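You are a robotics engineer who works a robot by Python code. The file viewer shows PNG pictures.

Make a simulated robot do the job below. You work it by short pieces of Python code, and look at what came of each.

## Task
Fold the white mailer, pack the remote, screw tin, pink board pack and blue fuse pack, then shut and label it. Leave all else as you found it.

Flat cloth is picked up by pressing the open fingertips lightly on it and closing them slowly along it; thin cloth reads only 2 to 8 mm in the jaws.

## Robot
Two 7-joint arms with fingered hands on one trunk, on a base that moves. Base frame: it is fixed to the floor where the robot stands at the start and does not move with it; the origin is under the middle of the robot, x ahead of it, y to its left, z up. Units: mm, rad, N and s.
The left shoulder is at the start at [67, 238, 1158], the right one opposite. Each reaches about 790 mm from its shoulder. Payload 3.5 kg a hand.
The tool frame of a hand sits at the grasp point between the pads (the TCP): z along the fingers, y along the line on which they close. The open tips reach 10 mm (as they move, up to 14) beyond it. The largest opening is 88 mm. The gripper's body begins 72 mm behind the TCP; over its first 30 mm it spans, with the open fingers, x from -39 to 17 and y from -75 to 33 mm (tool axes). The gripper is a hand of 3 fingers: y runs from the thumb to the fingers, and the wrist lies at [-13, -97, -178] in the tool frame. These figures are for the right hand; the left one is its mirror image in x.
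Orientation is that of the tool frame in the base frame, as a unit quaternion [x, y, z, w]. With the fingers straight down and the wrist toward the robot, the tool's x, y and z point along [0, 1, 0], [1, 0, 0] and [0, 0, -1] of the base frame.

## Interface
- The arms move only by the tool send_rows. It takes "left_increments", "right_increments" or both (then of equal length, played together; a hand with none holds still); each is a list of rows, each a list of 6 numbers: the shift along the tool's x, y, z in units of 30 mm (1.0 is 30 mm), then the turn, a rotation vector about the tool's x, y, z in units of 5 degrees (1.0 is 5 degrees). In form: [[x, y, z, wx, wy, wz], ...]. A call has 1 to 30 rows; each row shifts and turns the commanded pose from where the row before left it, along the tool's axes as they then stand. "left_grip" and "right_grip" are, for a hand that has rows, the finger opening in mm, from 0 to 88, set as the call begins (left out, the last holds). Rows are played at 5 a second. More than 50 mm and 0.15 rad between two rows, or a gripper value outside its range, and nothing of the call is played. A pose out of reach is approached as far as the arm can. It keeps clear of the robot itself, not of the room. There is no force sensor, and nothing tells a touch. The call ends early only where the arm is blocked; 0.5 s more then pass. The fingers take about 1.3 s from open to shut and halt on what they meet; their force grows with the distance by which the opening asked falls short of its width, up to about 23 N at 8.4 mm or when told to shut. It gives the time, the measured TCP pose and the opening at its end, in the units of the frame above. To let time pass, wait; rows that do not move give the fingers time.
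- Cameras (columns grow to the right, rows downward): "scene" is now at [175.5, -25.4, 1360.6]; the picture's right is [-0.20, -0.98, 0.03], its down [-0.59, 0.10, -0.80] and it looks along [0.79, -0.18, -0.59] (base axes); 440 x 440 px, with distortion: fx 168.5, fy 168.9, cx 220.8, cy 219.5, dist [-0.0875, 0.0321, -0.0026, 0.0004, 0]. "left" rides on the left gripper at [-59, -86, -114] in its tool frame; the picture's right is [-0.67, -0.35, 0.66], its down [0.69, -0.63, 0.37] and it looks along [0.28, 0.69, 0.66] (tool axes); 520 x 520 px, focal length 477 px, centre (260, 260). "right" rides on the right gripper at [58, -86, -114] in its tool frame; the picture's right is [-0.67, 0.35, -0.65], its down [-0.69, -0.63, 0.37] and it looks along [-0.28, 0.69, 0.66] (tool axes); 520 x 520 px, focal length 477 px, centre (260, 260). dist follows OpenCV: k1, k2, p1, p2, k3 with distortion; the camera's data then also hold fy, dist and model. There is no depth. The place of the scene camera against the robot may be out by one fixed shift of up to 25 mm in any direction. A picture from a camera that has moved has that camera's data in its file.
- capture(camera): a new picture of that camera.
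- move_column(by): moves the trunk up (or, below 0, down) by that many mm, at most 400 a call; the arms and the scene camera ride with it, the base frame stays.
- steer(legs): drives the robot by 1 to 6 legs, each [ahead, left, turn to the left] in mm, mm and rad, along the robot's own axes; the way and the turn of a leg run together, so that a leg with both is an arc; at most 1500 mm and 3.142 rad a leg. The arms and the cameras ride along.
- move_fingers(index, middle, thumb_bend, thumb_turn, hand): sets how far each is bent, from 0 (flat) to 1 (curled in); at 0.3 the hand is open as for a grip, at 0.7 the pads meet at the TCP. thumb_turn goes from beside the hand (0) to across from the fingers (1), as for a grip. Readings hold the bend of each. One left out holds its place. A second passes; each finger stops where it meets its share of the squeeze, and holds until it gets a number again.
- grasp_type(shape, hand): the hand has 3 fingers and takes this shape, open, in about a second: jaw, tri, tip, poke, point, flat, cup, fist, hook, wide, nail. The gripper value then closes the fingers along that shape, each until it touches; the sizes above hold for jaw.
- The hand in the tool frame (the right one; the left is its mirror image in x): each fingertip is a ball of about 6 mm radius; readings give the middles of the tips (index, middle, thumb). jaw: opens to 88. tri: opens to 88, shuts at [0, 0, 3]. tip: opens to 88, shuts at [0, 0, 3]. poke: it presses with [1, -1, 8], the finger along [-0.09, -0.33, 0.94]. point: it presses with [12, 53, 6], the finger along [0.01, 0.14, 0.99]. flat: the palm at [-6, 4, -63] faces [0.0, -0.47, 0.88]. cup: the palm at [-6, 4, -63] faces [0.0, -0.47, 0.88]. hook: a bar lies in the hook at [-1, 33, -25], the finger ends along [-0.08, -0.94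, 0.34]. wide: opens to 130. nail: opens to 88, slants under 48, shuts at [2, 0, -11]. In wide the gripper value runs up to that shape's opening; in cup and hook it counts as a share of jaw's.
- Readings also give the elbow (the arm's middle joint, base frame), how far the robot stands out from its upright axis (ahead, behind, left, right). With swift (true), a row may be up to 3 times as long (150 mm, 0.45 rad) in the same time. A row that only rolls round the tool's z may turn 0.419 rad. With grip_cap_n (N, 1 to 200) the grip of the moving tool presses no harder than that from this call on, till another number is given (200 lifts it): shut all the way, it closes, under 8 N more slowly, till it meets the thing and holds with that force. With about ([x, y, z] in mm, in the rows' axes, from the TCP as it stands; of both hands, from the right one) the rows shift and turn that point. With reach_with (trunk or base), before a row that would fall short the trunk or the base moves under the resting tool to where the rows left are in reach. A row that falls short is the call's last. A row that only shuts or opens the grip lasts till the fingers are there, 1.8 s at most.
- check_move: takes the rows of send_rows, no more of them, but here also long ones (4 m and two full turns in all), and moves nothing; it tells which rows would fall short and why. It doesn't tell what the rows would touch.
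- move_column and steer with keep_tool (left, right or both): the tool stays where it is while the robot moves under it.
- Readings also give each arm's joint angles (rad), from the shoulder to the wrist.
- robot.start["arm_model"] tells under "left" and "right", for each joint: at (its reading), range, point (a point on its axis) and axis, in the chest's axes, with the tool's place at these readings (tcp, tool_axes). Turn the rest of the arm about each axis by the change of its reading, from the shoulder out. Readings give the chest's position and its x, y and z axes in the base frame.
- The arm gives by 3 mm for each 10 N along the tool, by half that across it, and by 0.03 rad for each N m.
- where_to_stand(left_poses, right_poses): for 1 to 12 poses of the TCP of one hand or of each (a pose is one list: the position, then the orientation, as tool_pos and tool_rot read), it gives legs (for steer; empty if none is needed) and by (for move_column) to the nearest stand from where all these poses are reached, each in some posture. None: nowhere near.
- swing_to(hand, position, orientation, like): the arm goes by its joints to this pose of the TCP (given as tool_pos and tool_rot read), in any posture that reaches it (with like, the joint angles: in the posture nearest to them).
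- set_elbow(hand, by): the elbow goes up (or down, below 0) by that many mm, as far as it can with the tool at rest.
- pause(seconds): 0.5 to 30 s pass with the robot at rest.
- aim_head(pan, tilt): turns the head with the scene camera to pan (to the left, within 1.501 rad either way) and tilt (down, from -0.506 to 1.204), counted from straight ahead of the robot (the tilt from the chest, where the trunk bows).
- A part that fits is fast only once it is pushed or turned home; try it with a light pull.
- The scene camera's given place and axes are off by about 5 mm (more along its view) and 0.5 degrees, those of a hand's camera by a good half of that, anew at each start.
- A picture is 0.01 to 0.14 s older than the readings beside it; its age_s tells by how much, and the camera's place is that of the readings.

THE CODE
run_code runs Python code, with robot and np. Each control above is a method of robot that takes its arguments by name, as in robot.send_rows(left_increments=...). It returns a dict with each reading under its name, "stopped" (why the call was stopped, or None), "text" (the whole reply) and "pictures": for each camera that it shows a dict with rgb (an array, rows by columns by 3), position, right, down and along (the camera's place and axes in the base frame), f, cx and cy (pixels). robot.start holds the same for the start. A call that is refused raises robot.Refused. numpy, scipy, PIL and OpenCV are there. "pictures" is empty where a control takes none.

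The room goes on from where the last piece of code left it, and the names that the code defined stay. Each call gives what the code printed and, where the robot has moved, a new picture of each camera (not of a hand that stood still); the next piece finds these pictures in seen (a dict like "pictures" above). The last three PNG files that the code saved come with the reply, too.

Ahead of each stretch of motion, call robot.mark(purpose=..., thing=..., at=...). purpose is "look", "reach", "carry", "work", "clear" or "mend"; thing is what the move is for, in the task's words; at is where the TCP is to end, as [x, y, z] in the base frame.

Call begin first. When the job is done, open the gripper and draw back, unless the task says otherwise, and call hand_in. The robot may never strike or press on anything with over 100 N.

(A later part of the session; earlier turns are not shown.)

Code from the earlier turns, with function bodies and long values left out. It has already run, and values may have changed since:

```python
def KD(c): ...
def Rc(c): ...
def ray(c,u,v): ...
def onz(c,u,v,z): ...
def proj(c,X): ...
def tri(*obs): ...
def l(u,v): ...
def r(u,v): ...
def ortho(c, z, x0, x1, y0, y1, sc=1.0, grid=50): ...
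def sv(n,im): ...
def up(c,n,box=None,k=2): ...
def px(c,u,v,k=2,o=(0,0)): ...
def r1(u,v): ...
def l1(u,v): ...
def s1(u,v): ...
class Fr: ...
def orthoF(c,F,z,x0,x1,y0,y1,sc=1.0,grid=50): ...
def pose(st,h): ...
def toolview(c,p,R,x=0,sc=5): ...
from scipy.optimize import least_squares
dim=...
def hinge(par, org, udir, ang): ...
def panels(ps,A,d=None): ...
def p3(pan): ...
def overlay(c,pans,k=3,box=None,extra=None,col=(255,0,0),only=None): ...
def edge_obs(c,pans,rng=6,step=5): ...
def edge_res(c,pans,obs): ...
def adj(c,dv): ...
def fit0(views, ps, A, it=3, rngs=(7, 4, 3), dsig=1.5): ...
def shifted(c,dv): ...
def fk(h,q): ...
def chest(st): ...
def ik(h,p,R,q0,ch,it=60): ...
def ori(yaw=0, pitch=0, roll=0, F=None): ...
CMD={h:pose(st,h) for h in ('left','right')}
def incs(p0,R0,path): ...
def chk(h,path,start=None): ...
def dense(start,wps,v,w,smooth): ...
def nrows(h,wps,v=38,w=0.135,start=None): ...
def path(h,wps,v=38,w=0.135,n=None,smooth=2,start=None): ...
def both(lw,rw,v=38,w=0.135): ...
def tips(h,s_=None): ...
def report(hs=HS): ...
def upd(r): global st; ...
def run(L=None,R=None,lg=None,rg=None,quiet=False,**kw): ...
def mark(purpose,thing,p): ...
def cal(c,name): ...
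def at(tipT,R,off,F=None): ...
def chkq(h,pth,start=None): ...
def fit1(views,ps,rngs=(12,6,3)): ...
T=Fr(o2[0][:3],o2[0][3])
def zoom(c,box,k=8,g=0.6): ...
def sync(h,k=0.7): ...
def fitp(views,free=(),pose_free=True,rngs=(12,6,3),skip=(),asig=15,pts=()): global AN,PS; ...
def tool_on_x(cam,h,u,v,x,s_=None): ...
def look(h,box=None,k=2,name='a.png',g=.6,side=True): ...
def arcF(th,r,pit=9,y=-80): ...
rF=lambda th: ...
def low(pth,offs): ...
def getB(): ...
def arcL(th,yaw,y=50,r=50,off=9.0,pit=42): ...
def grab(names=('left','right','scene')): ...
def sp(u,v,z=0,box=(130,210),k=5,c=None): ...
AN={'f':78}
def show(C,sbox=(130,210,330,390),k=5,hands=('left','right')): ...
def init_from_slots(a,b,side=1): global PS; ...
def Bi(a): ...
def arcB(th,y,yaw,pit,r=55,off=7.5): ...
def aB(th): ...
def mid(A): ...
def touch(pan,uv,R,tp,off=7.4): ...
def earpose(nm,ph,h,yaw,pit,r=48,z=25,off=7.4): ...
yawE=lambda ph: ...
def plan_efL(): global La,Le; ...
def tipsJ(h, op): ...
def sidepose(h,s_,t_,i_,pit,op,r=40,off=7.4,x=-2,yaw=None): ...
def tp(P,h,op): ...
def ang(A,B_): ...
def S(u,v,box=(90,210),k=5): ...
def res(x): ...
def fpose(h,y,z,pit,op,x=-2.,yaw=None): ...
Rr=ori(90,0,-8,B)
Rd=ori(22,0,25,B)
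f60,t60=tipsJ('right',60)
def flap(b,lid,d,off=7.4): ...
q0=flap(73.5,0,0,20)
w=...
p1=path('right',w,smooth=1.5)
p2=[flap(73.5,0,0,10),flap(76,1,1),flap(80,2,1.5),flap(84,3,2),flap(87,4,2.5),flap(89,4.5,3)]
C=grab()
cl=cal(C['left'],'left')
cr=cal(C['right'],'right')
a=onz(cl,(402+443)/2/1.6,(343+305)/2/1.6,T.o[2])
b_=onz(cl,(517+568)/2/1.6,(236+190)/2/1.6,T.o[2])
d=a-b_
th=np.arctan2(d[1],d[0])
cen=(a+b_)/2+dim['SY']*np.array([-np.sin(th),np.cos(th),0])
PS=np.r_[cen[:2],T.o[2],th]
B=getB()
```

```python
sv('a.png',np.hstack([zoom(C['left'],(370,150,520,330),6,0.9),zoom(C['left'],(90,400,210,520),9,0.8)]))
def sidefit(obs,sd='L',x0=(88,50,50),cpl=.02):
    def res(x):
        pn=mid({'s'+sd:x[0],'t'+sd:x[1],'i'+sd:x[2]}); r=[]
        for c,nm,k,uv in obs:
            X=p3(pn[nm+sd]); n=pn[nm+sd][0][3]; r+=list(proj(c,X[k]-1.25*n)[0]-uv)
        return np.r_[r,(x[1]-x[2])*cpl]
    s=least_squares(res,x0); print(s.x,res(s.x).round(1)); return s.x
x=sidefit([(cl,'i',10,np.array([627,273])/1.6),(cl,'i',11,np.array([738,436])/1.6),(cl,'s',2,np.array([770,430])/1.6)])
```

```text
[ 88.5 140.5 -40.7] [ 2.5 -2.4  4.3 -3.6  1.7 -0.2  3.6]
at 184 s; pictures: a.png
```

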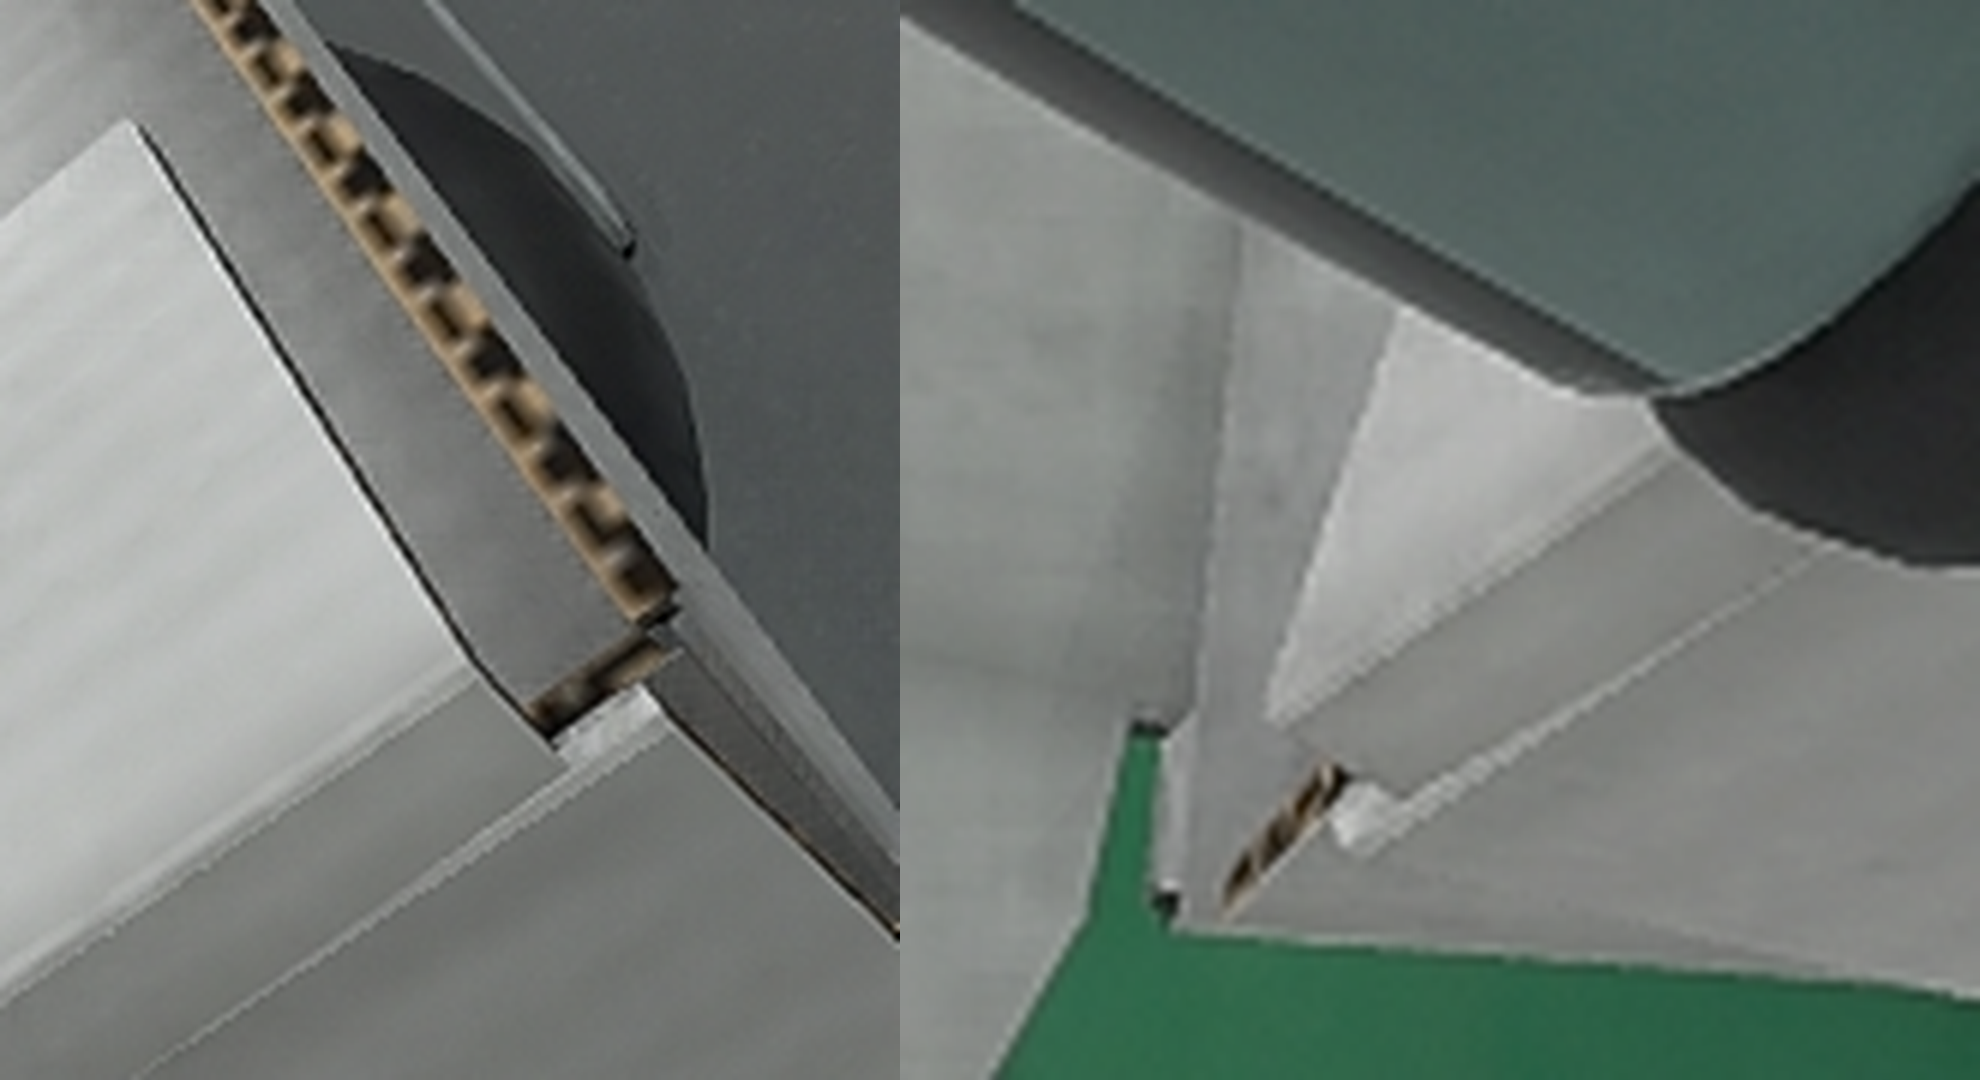

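```python
x=sidefit([(cl,'i',10,(391.5,170)),(cl,'i',11,(448.5,261.5)),(cl,'t',0 if B.l(p3(mid({})['tL'])[0])[0]<0 else 3,(464,277)),(cl,'s',2,(480.5,269)),(cl,'i',0,(131,479))],cpl=.005)
AN.update(sL=x[0],tL=x[1],iL=x[2])
pn=mid({})
print(B.l(p3(pn['tL']))); o,ex,ey,n=pn['iL'][0]; print([((q-o)@ex,(q-o)@n) for q in tips('left')[:2]]); print(B.l(p3(pn['ebL'])))
```

```text
[ 89.2 -10.1 116.1] [ 0.6 -0.4 -0.2 -2.7  3.1 -0.7  0.9 -2.8 -5.5  3.3 -0.6]
[[ 66.  108.3  67.6]
 [ 66.  109.8  75.3]
 [-66.  109.8  75.3]
 [-66.  108.3  67.6]]
[(np.float64(45.148249248335155), np.float64(-8.377005138823838)), (np.float64(43.54292218943522), np.float64(-8.101999226732088))]
[[ 70.  104.3   1.5]
 [ 11.4 104.3  17.5]
 [  8.6 104.3  22.4]
 [ 20.1 104.3  64.2]
 [ 47.5 104.3  70.5]
 [ 86.8 104.3  62.5]]
at 184 s; pictures: none, as the robot has not moved
```

```python
B=getB(); print(tp(CMD['left'],'left',40))
P=[fpose('left',65.5,76,10,40,x=2,yaw=-85),fpose('left',65.5,80,10,40,x=2)]
mark('mend','free the back ear under the left side wall',P[-1][0])
run(L=P)
C=grab()
fitp([(C['scene'],'scene'),(C['right'],'right'),(C['left'],'left')],free=['b','lid','dR','f'],pose_free=True,rngs=(12,8,4,3),skip=('sL','tL','iL','efL','ebL','slotL0','slotL1'))
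B=getB(); print(B.l(tips('left')),B.l(tips('right')))
AN.update(sL=89,tL=20,iL=74)
show(C,sbox=(110,230,290,390),k=6)
```

```text
(array([ 3.7, 69. , 70.5]), array([ -6.8, 119.5,  62.6]))
t 185.7
left T [-117.6  262.7   78.9] err [-0.3 -0.9 -0.4] [ 0.1 -0.  -0.3] open 39.7 wide [0.52, 0.52, 0.53, 1.0] 
   tips [[-5.6, 25.9, 3.0], [9.4, 26.4, 2.9], [0.3, -26.0, 3.3]] -> [[-121.0, 236.3, 80.4], [-106.0, 237.1, 80.6], [-119.4, 287.7, 71.2]] 
   q [0.57, 0.73, -0.49, 2.05, 1.78, -1.47, -0.15] elbow [-305.1  590.3  156.6]
[(41, 0.21), (26, 0.32), (36, 0.28)] []
pose [-100.1  171.8    0. ] yaw 2.0 {'b': (89.7, 0.7), 'lid': (-13.5, 0.7), 'dR': (2.9, 0.5), 'f': (82.0, 0.6)}
[[-18.6  65.2  80.4]
 [ -3.6  65.4  80.6]
 [-15.2 116.5  71.2]] [[ 103.1 -108.7  155.4]
 [ 110.8 -119.1  150.3]
 [  45.4 -153.9  155.6]]
at 186 s; pictures: scene, left, s.png, h.png
```

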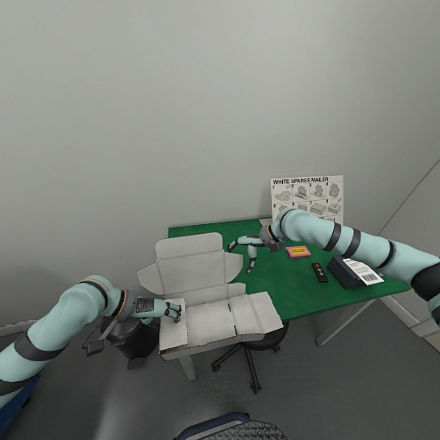

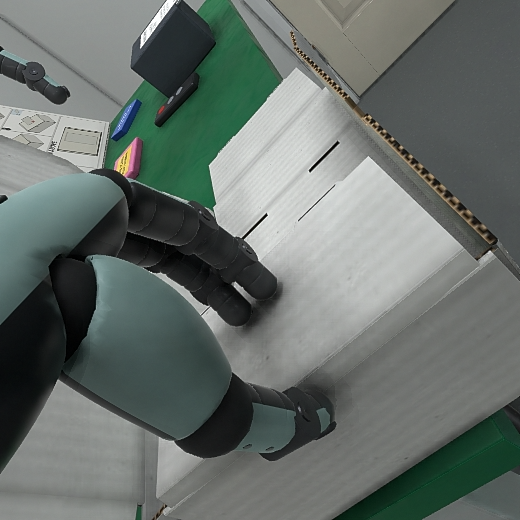

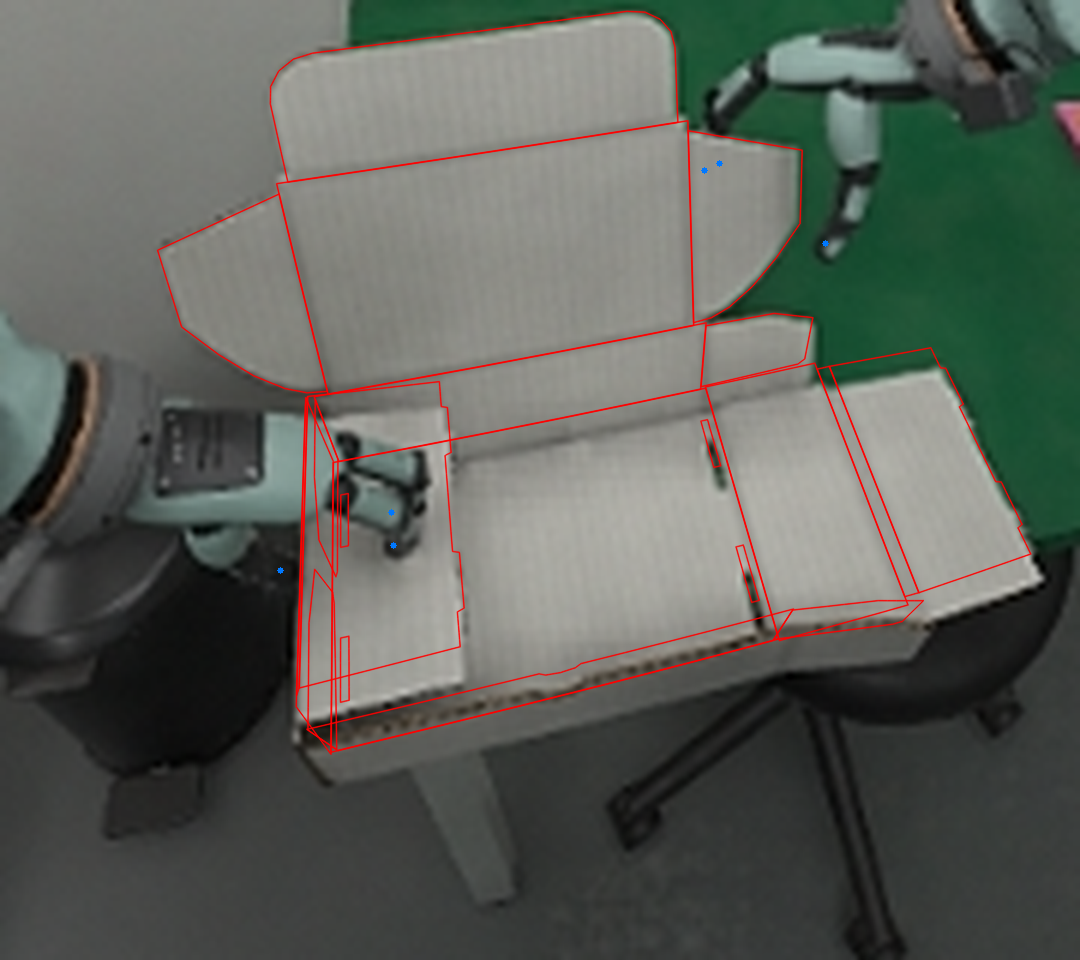

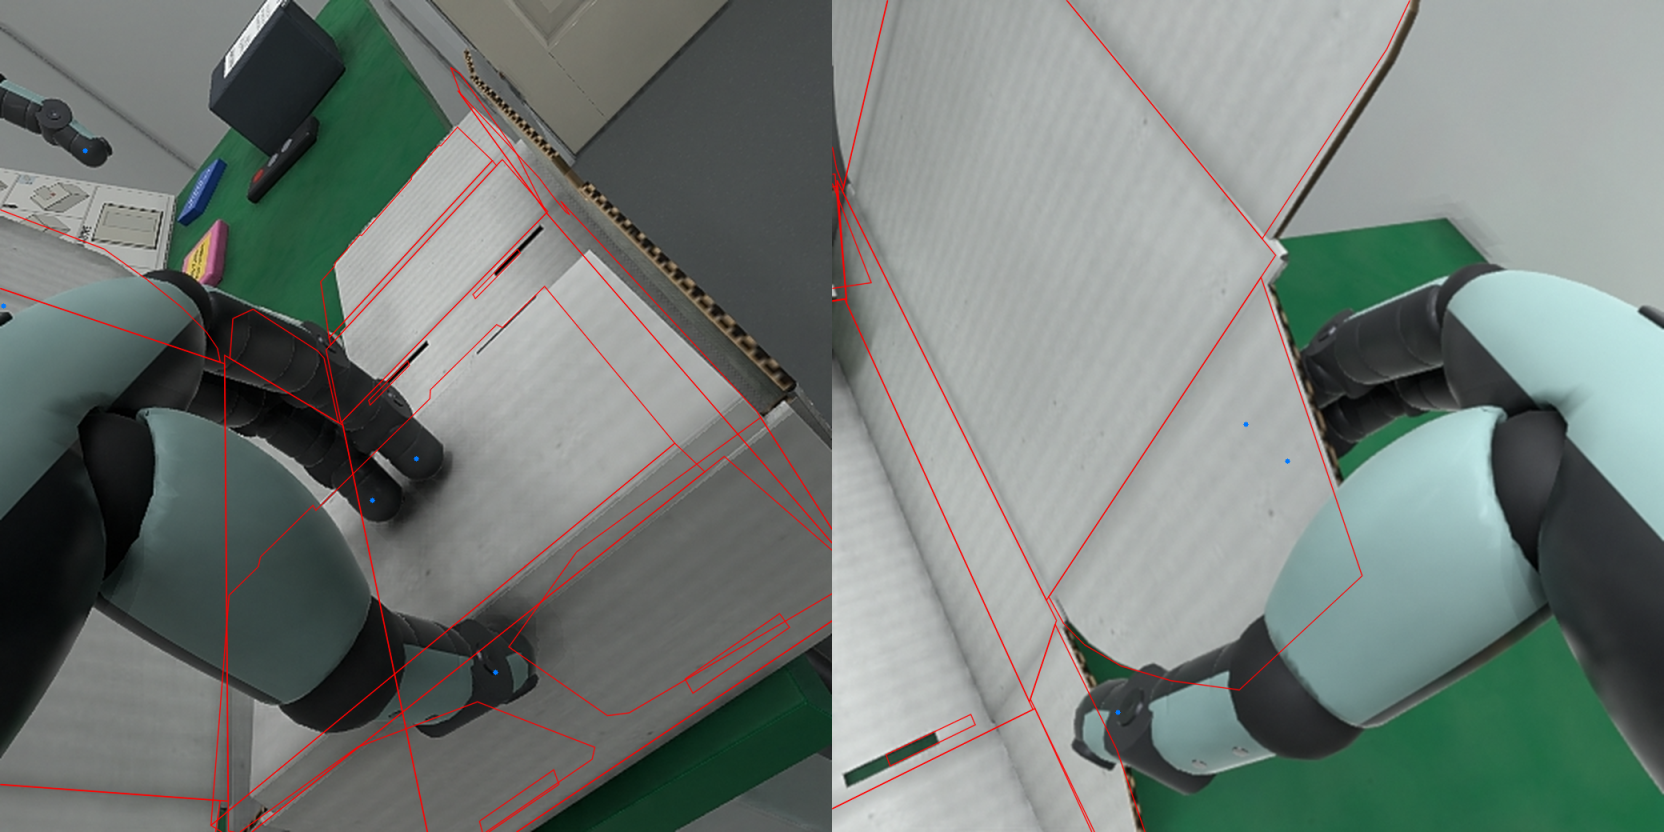

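```python
cs=cal(C['scene'],'scene'); cl=cal(C['left'],'left'); cr=cal(C['right'],'right')
def fromR(a,b_):
    global PS
    d=a-b_; th=np.arctan2(d[1],d[0]); cen=(a+b_)/2+dim['SY']*np.array([-np.sin(th),np.cos(th),0])
    PS=np.r_[cen[:2],T.o[2],th]; print(T.l(PS[:3]),np.degrees(th-T.th))
fromR(onz(cr,(891-832)/1.6,759/1.6,T.o[2]),onz(cl,519/1.6,251/1.6,T.o[2]))
AN.update(b=75,lid=2,dR=2,tuck=-1,f=87)
SKL=('sL','tL','iL','efL','ebL','slotL0','slotL1')
fitp([(C['scene'],'scene'),(C['right'],'right'),(C['left'],'left')],free=['b','lid','dR','f'],pose_free=True,rngs=(8,4,3),skip=SKL)
B=getB(); print(B.l(tips('left')),B.l(tips('right')))
show(C,sbox=(110,230,290,390),k=6)
```

```text
[-111.9  171.7    0. ] 1.001938347844253
[(62, 0.16), (35, 0.32), (73, 0.16)] []
pose [-113.   171.2    0. ] yaw 1.81 {'b': (77.5, 0.2), 'lid': (-0.9, 0.3), 'dR': (3.1, 0.4), 'f': (87.6, 0.4)}
[[ -5.9  65.3  80.4]
 [  9.1  65.6  80.6]
 [ -2.7 116.6  71.2]] [[ 116.3 -108.1  155.4]
 [ 124.1 -118.5  150.3]
 [  58.8 -153.6  155.6]]
at 186 s; pictures: s.png, h.png
```

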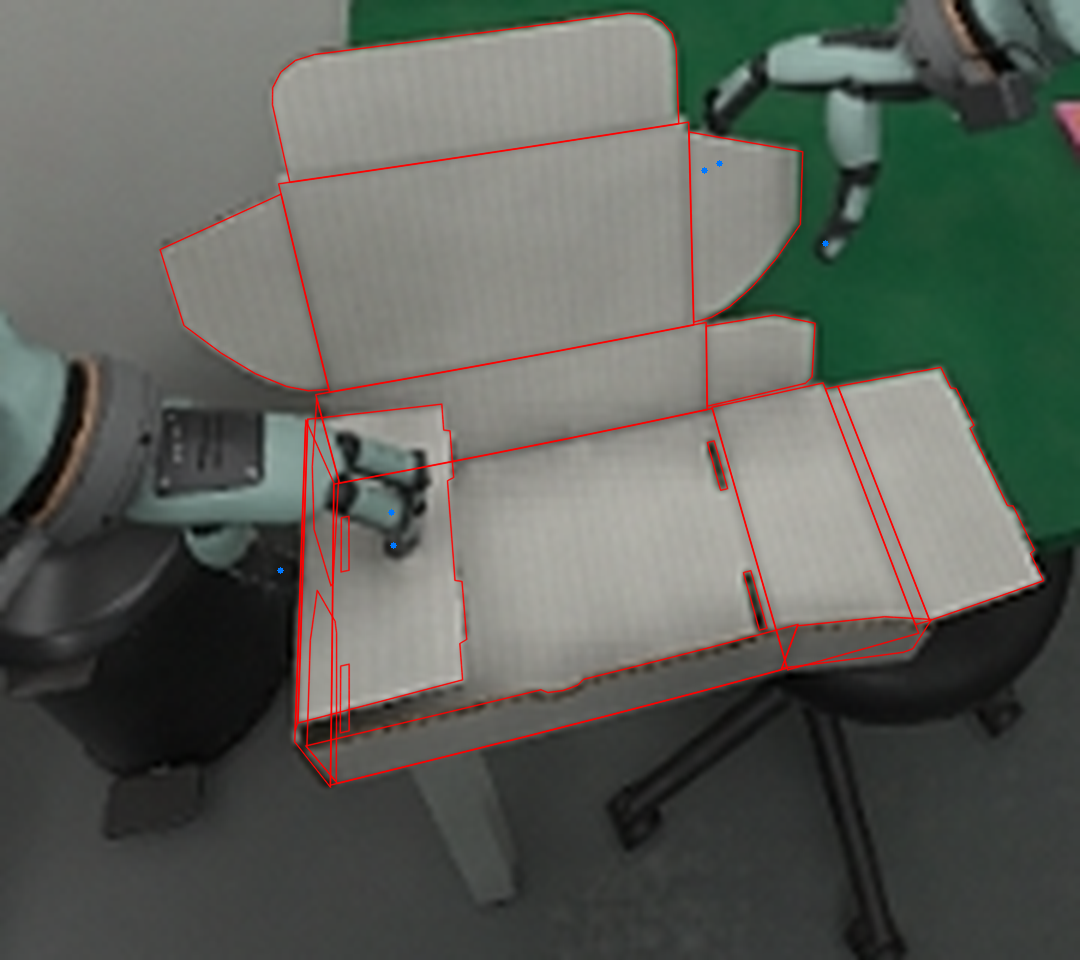

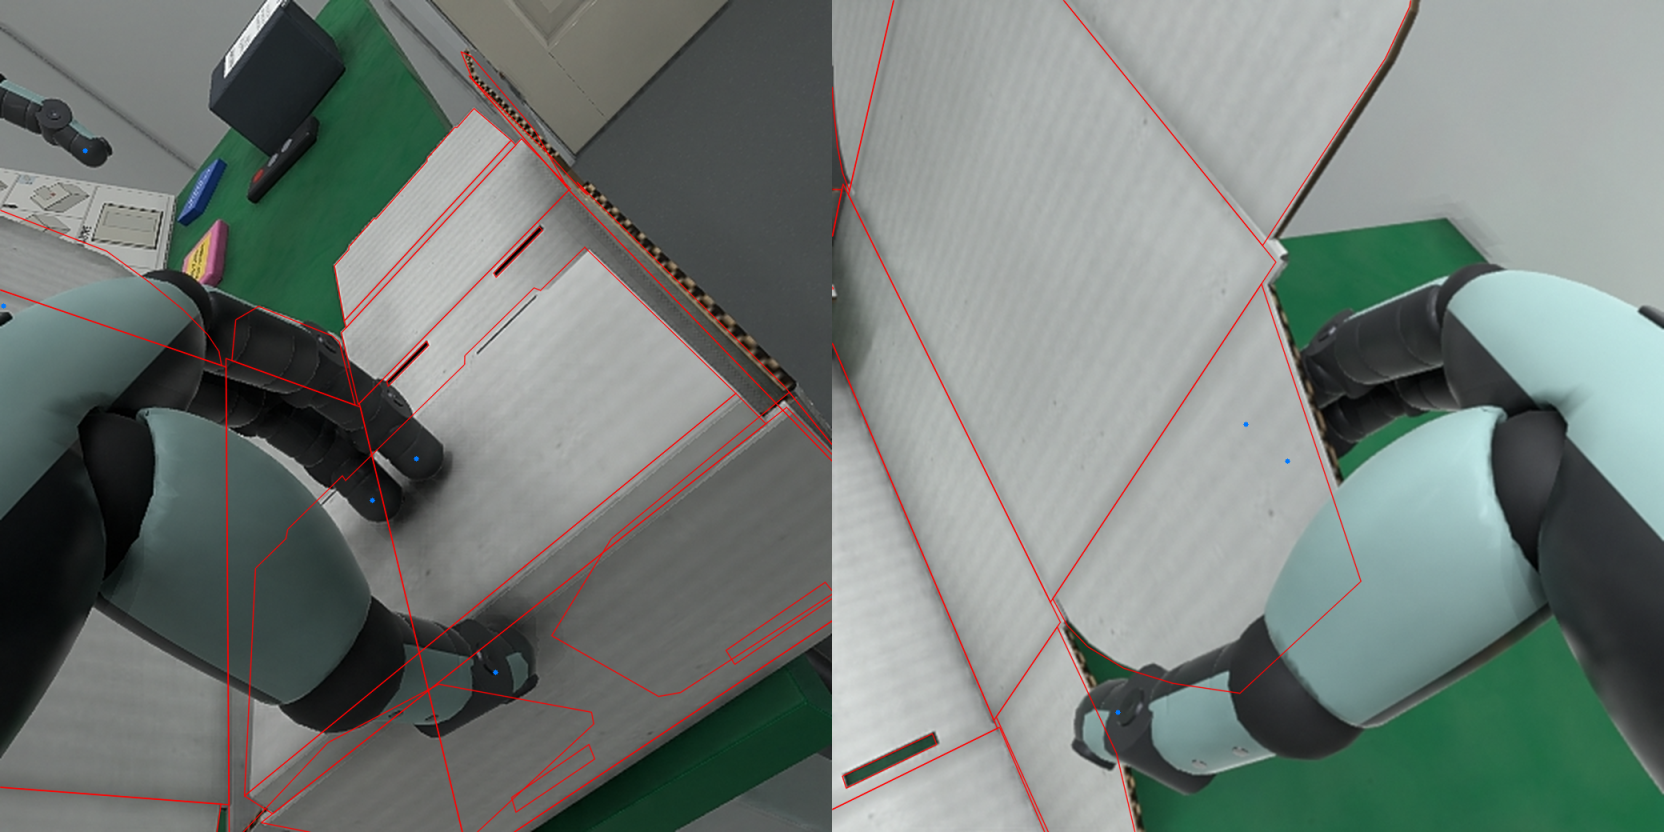

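```python
Rt=ori(25,0,8,B)
def tuckp(b,lid,tk,y=35,off=7.4,u=42):
    pn=mid({'b':b,'lid':lid,'tuck':tk})['tuck']; o,ex,ey,n=pn[0]; sg=np.sign(ey@B.R[:,1])
    return touch(pn,(u,sg*y),Rt,f60,off)
q0=tuckp(77.5,-1,-1,off=15); print(B.l(q0[0]),tp(q0,'right',60)); print(B.l(CMD['right'][0]))
w=[(B.w([100,-142,195]),ori(28,0,22,B)),(B.w([106,-118,243]),ori(26,0,14,B)),(q0[0]+B.R@[2,-40,6],Rt),q0]
p1=path('right',w,smooth=1.5)
for q in p1: print(B.l(q[0]),tp(q,'right',60))
p2=[tuckp(78.5,0,0),tuckp(81,2,1),tuckp(84,3,1),tuckp(86.5,3.5,1.5)]
print(chk('right',p1+p2))
print(B.l(p3(mid({})['tuck'])).round(0))
```

```text
[110.   15.6 234.4] (array([143.3,  29.3, 230.7]), array([ 77.1,   0.6, 232.2]))
[  89.6 -133.8  157.9]
[  95.4 -137.7  179.2] (array([ 126.6, -119.7,  175.2]), array([  64. , -155.5,  177.2]))
[ 102.3 -132.2  213.9] (array([ 134.8, -116.5,  209.9]), array([  69.9, -148.1,  211.8]))
[ 106.1 -110.1  238.4] (array([139. , -95.4, 234.6]), array([  73.4, -125.5,  236.2]))
[108.7 -74.9 241.8] (array([141.9, -60.7, 238. ]), array([ 76. , -90.1, 239.6]))
[110.9 -37.1 240.5] (array([144.2, -23.2, 236.8]), array([ 78.1, -52.1, 238.2]))
[110.7   0.6 236.6] (array([144.1,  14.3, 233. ]), array([ 77.8, -14.4, 234.4]))
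[110.   15.6 234.4] (array([143.3,  29.3, 230.7]), array([ 77.1,   0.6, 232.2]))
every row is in reach
right fingertips at the last pose, as now bent (base frame): [[814.0, 493.0, 1043.0], [816.0, 479.0, 1042.0], [743.0, 475.0, 1044.0]]
[[115. -92. 195.]
 [125. -92. 235.]
 [127. -91. 243.]
 [129. -86. 250.]
 [130. -79. 255.]
 [130. -70. 257.]
 [130.  70. 257.]
 [130.  79. 255.]
 [129.  86. 250.]
 [127.  91. 243.]
 [125.  92. 235.]
 [115.  92. 195.]]
at 186 s; pictures: scene
```

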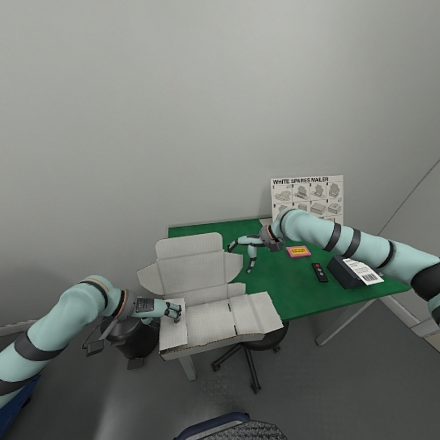

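```python
q0=tuckp(77.5,-1,-1,off=17)
w=[(B.w([104,-142,195]),ori(28,0,22,B)),(B.w([117,-120,243]),ori(26,0,14,B)),(q0[0]+B.R@[8,-40,6],Rt),q0]
p1=path('right',w,smooth=1.5)
mark('reach','lid, to draw the back wall upright',p1[-1][0])
run(R=p1,quiet=True)
mark('work','draw the back wall upright',p2[-1][0])
run(R=p2,L=[fpose('left',65.5,78,10,40,x=2),fpose('left',65.5,77,10,40,x=2)])
C=grab(); AN.update(b=86,lid=3.5,tuck=1.5)
show(C,sbox=(110,210,290,390),k=6)
```

```text
t 189.6
left T [-114.9  262.4   75.1] err [ 1.2 -0.6 -1.2] [-0.1  0.  -0. ] open 40.1 wide [0.52, 0.52, 0.52, 1.0] 
   tips [[-5.6, 25.9, 3.0], [8.8, 25.4, 4.0], [0.0, -26.5, 2.9]] -> [[-119.7, 236.2, 76.7], [-105.3, 236.9, 75.6], [-115.7, 287.9, 67.6]] 
   q [0.59, 0.73, -0.5, 2.02, 1.83, -1.48, -0.21] elbow [-300.3  589.2  153.7]
right T [-65.5 188.4 245.8] err [-1.5 -0.   0.9] [ 0.1 -0.1  0.4] open 59.9 wide [0.42, 0.43, 0.43, 0.99] 
   tips [[4.5, 35.8, 4.1], [-9.4, 36.3, 3.2], [0.5, -37.3, 2.0]] -> [[-35.9, 209.3, 242.5], [-29.1, 197.2, 241.4], [-99.0, 172.1, 243.8]] 
   q [1.62, 0.83, -1.13, 2.06, 1.59, -1.5, 1.66] elbow [-163.4 -174.   390.8]
at 190 s; pictures: scene, right, left, s.png, h.png
```

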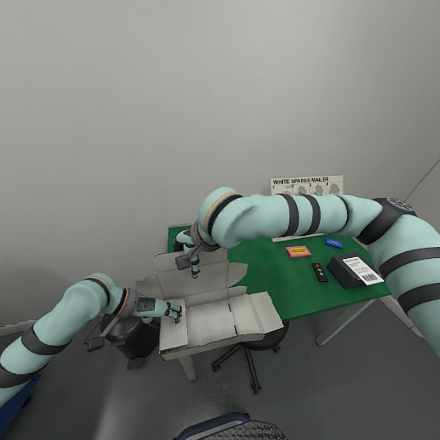

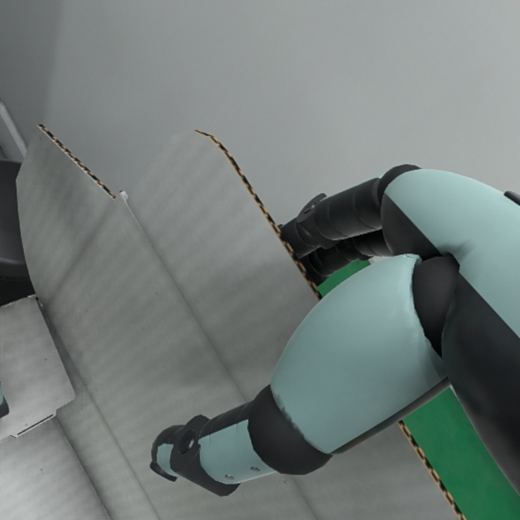

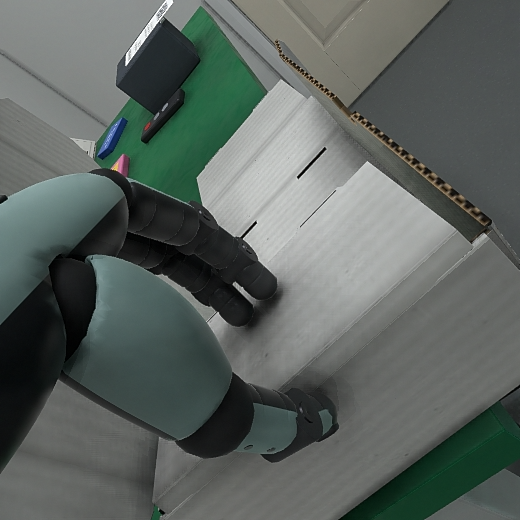

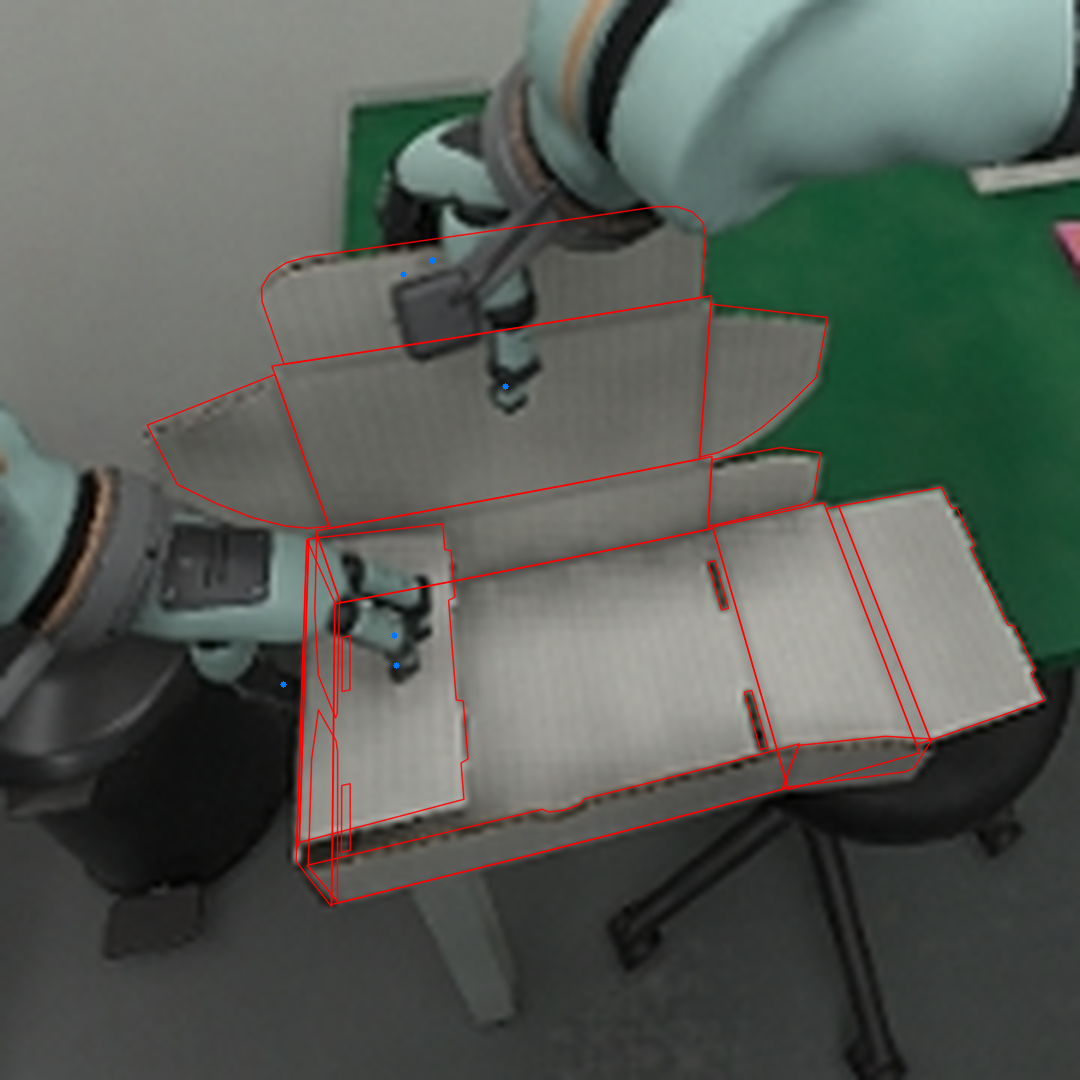

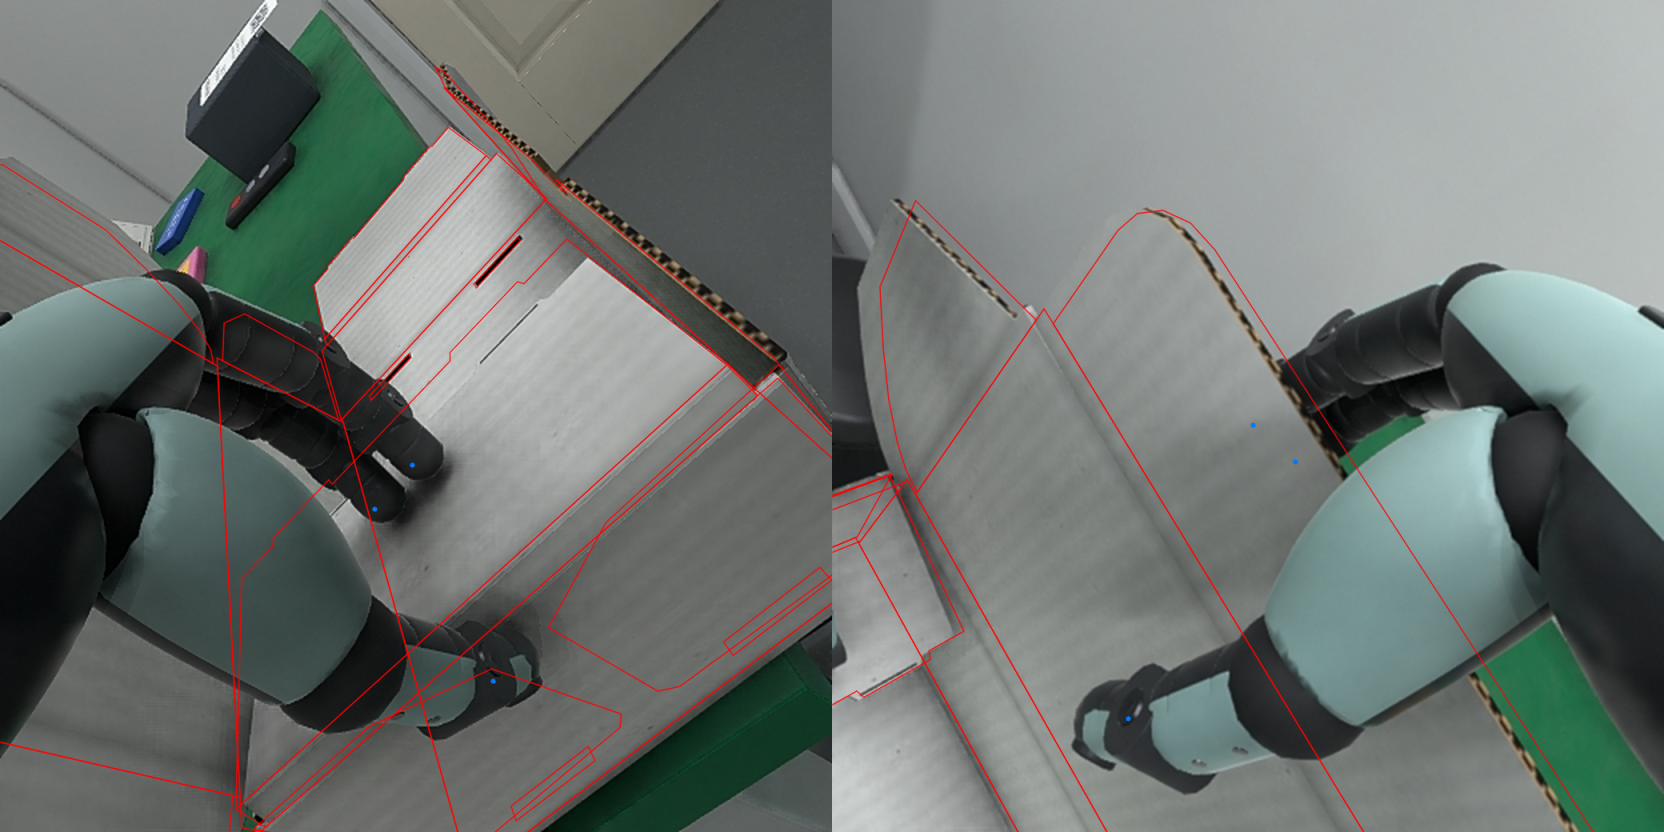

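```python
P=[fpose('left',64.5,69,9,40,x=2),fpose('left',64.5,61,8,40,x=2),fpose('left',65,56,7,40,x=2)]
mark('work','roll the left inner wall down',P[-1][0])
run(L=P)
print(B.l(tips('left')))
C=grab(); AN.update(b=87.5,lid=3.5,tuck=1.5,tL=55,iL=68); show(C,sbox=(110,210,290,390),k=6)
```

```text
t 190.8
left T [-116.   262.5   54.7] err [ 0.1 -0.  -2. ] [ 0.2 -0.1  0. ] open 39.8 wide [0.52, 0.51, 0.52, 1.0] 
   tips [[-5.6, 25.9, 3.0], [8.8, 25.4, 4.0], [0.0, -26.5, 2.9]] -> [[-120.7, 236.2, 54.8], [-106.3, 237.1, 53.8], [-116.8, 288.4, 48.7]] 
   q [0.59, 0.7, -0.54, 2.0, 1.77, -1.51, -0.2] elbow [-300.4  581.7  147.2]
[[ -5.7  65.2  54.8]
 [  8.7  65.6  53.8]
 [ -0.1 117.3  48.7]]
at 191 s; pictures: scene, left, s.png, h.png
```

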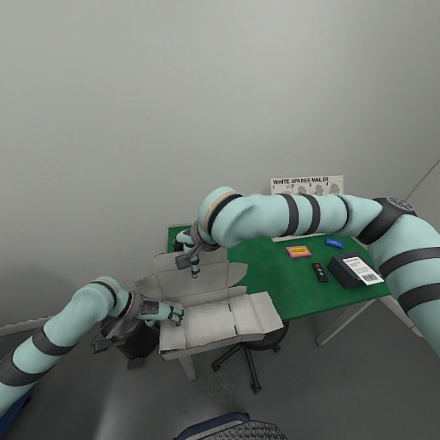

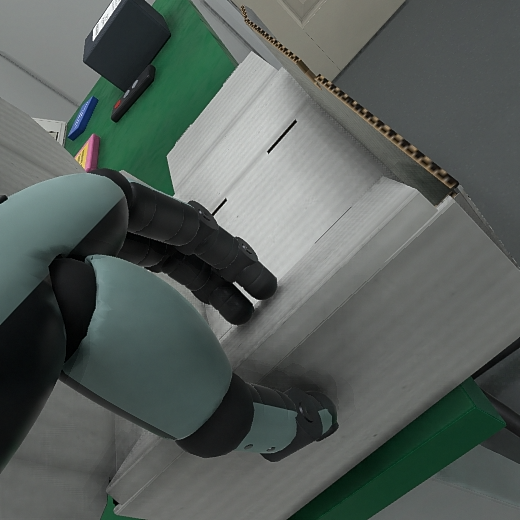

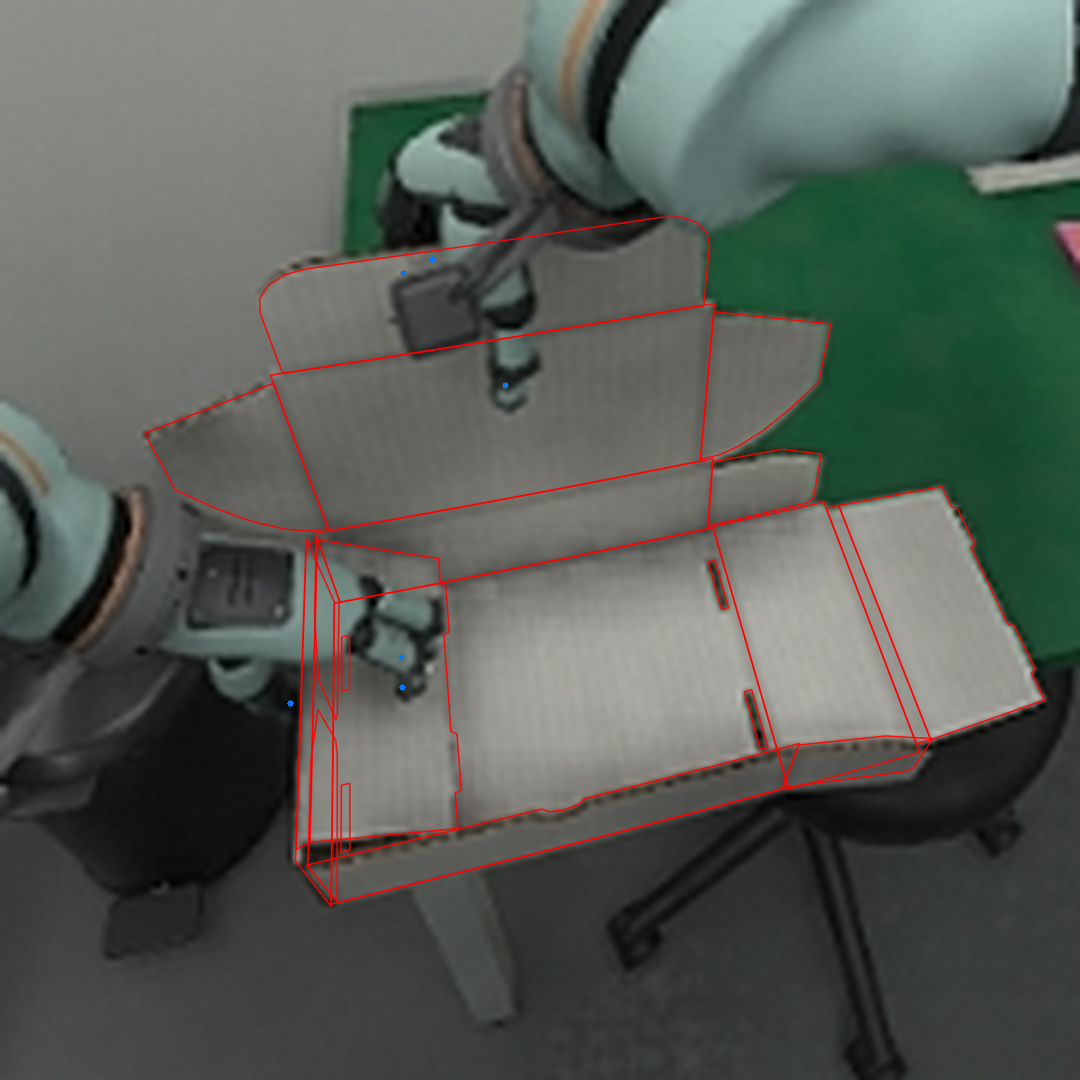

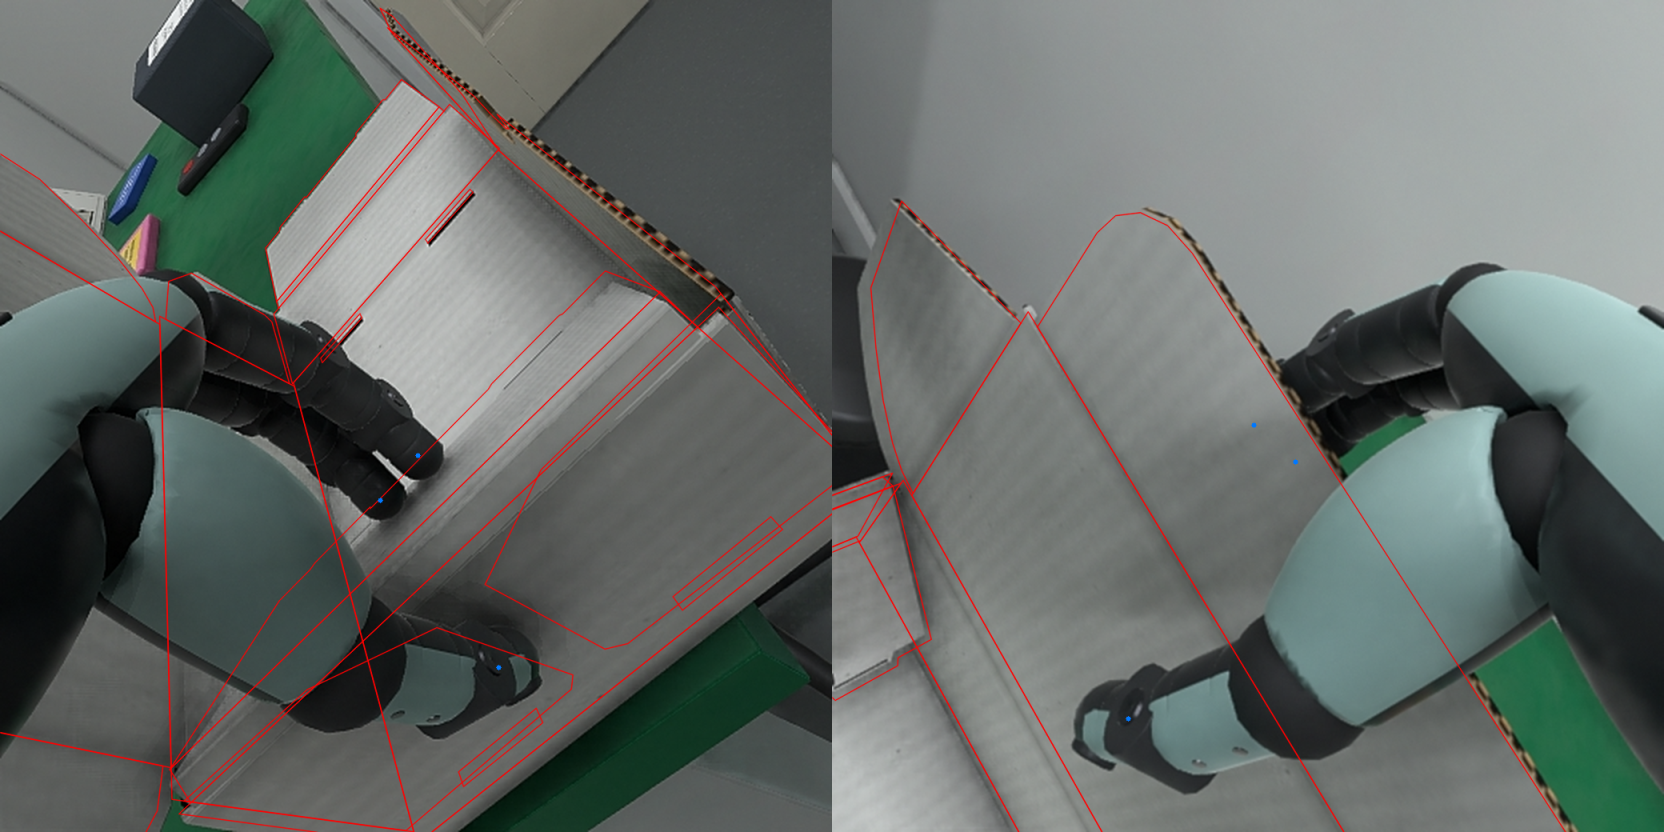

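```python
P=[fpose('left',71,48,5.5,33,x=2),fpose('left',74.5,41,4,30,x=2),fpose('left',76,38,3,30,x=2)]
for q in P: print(B.l(q[0]),tp(q,'left',30))
mark('work','roll the left inner wall down',P[-1][0])
run(L=P,lg=30)
print(B.l(tips('left')))
C=grab(); AN.update(tL=70,iL=82); show(C,sbox=(110,210,290,390),k=6)
```

```text
[-0.1 93.8 49.8] (array([ 2. , 72.5, 47.8]), array([ -0.1, 114.6,  44.9]))
[-0.1 95.8 43.6] (array([ 2. , 74.5, 41. ]), array([ -0.1, 116.6,  39.2]))
[-0.1 97.2 41. ] (array([ 2., 76., 38.]), array([ -0.1, 118.2,  36.9]))
t 191.9
left T [-116.2  266.8   41. ] err [ 0.  -1.6  0.1] [ 0.1 -0.  -0.1] open 29.5 wide [0.58, 0.57, 0.57, 1.0] 
   tips [[-4.9, 19.3, 2.6], [8.8, 19.7, 3.5], [-0.1, -19.7, 1.9]] -> [[-120.5, 247.2, 39.4], [-106.8, 247.2, 38.5], [-116.9, 286.3, 38.1]] 
   q [0.6, 0.71, -0.58, 1.98, 1.73, -1.53, -0.18] elbow [-297.4  579.9  148.1]
[[ -5.1  76.2  39.4]
 [  8.6  75.8  38.5]
 [ -0.3 115.2  38.1]]
at 192 s; pictures: scene, left, s.png, h.png
```

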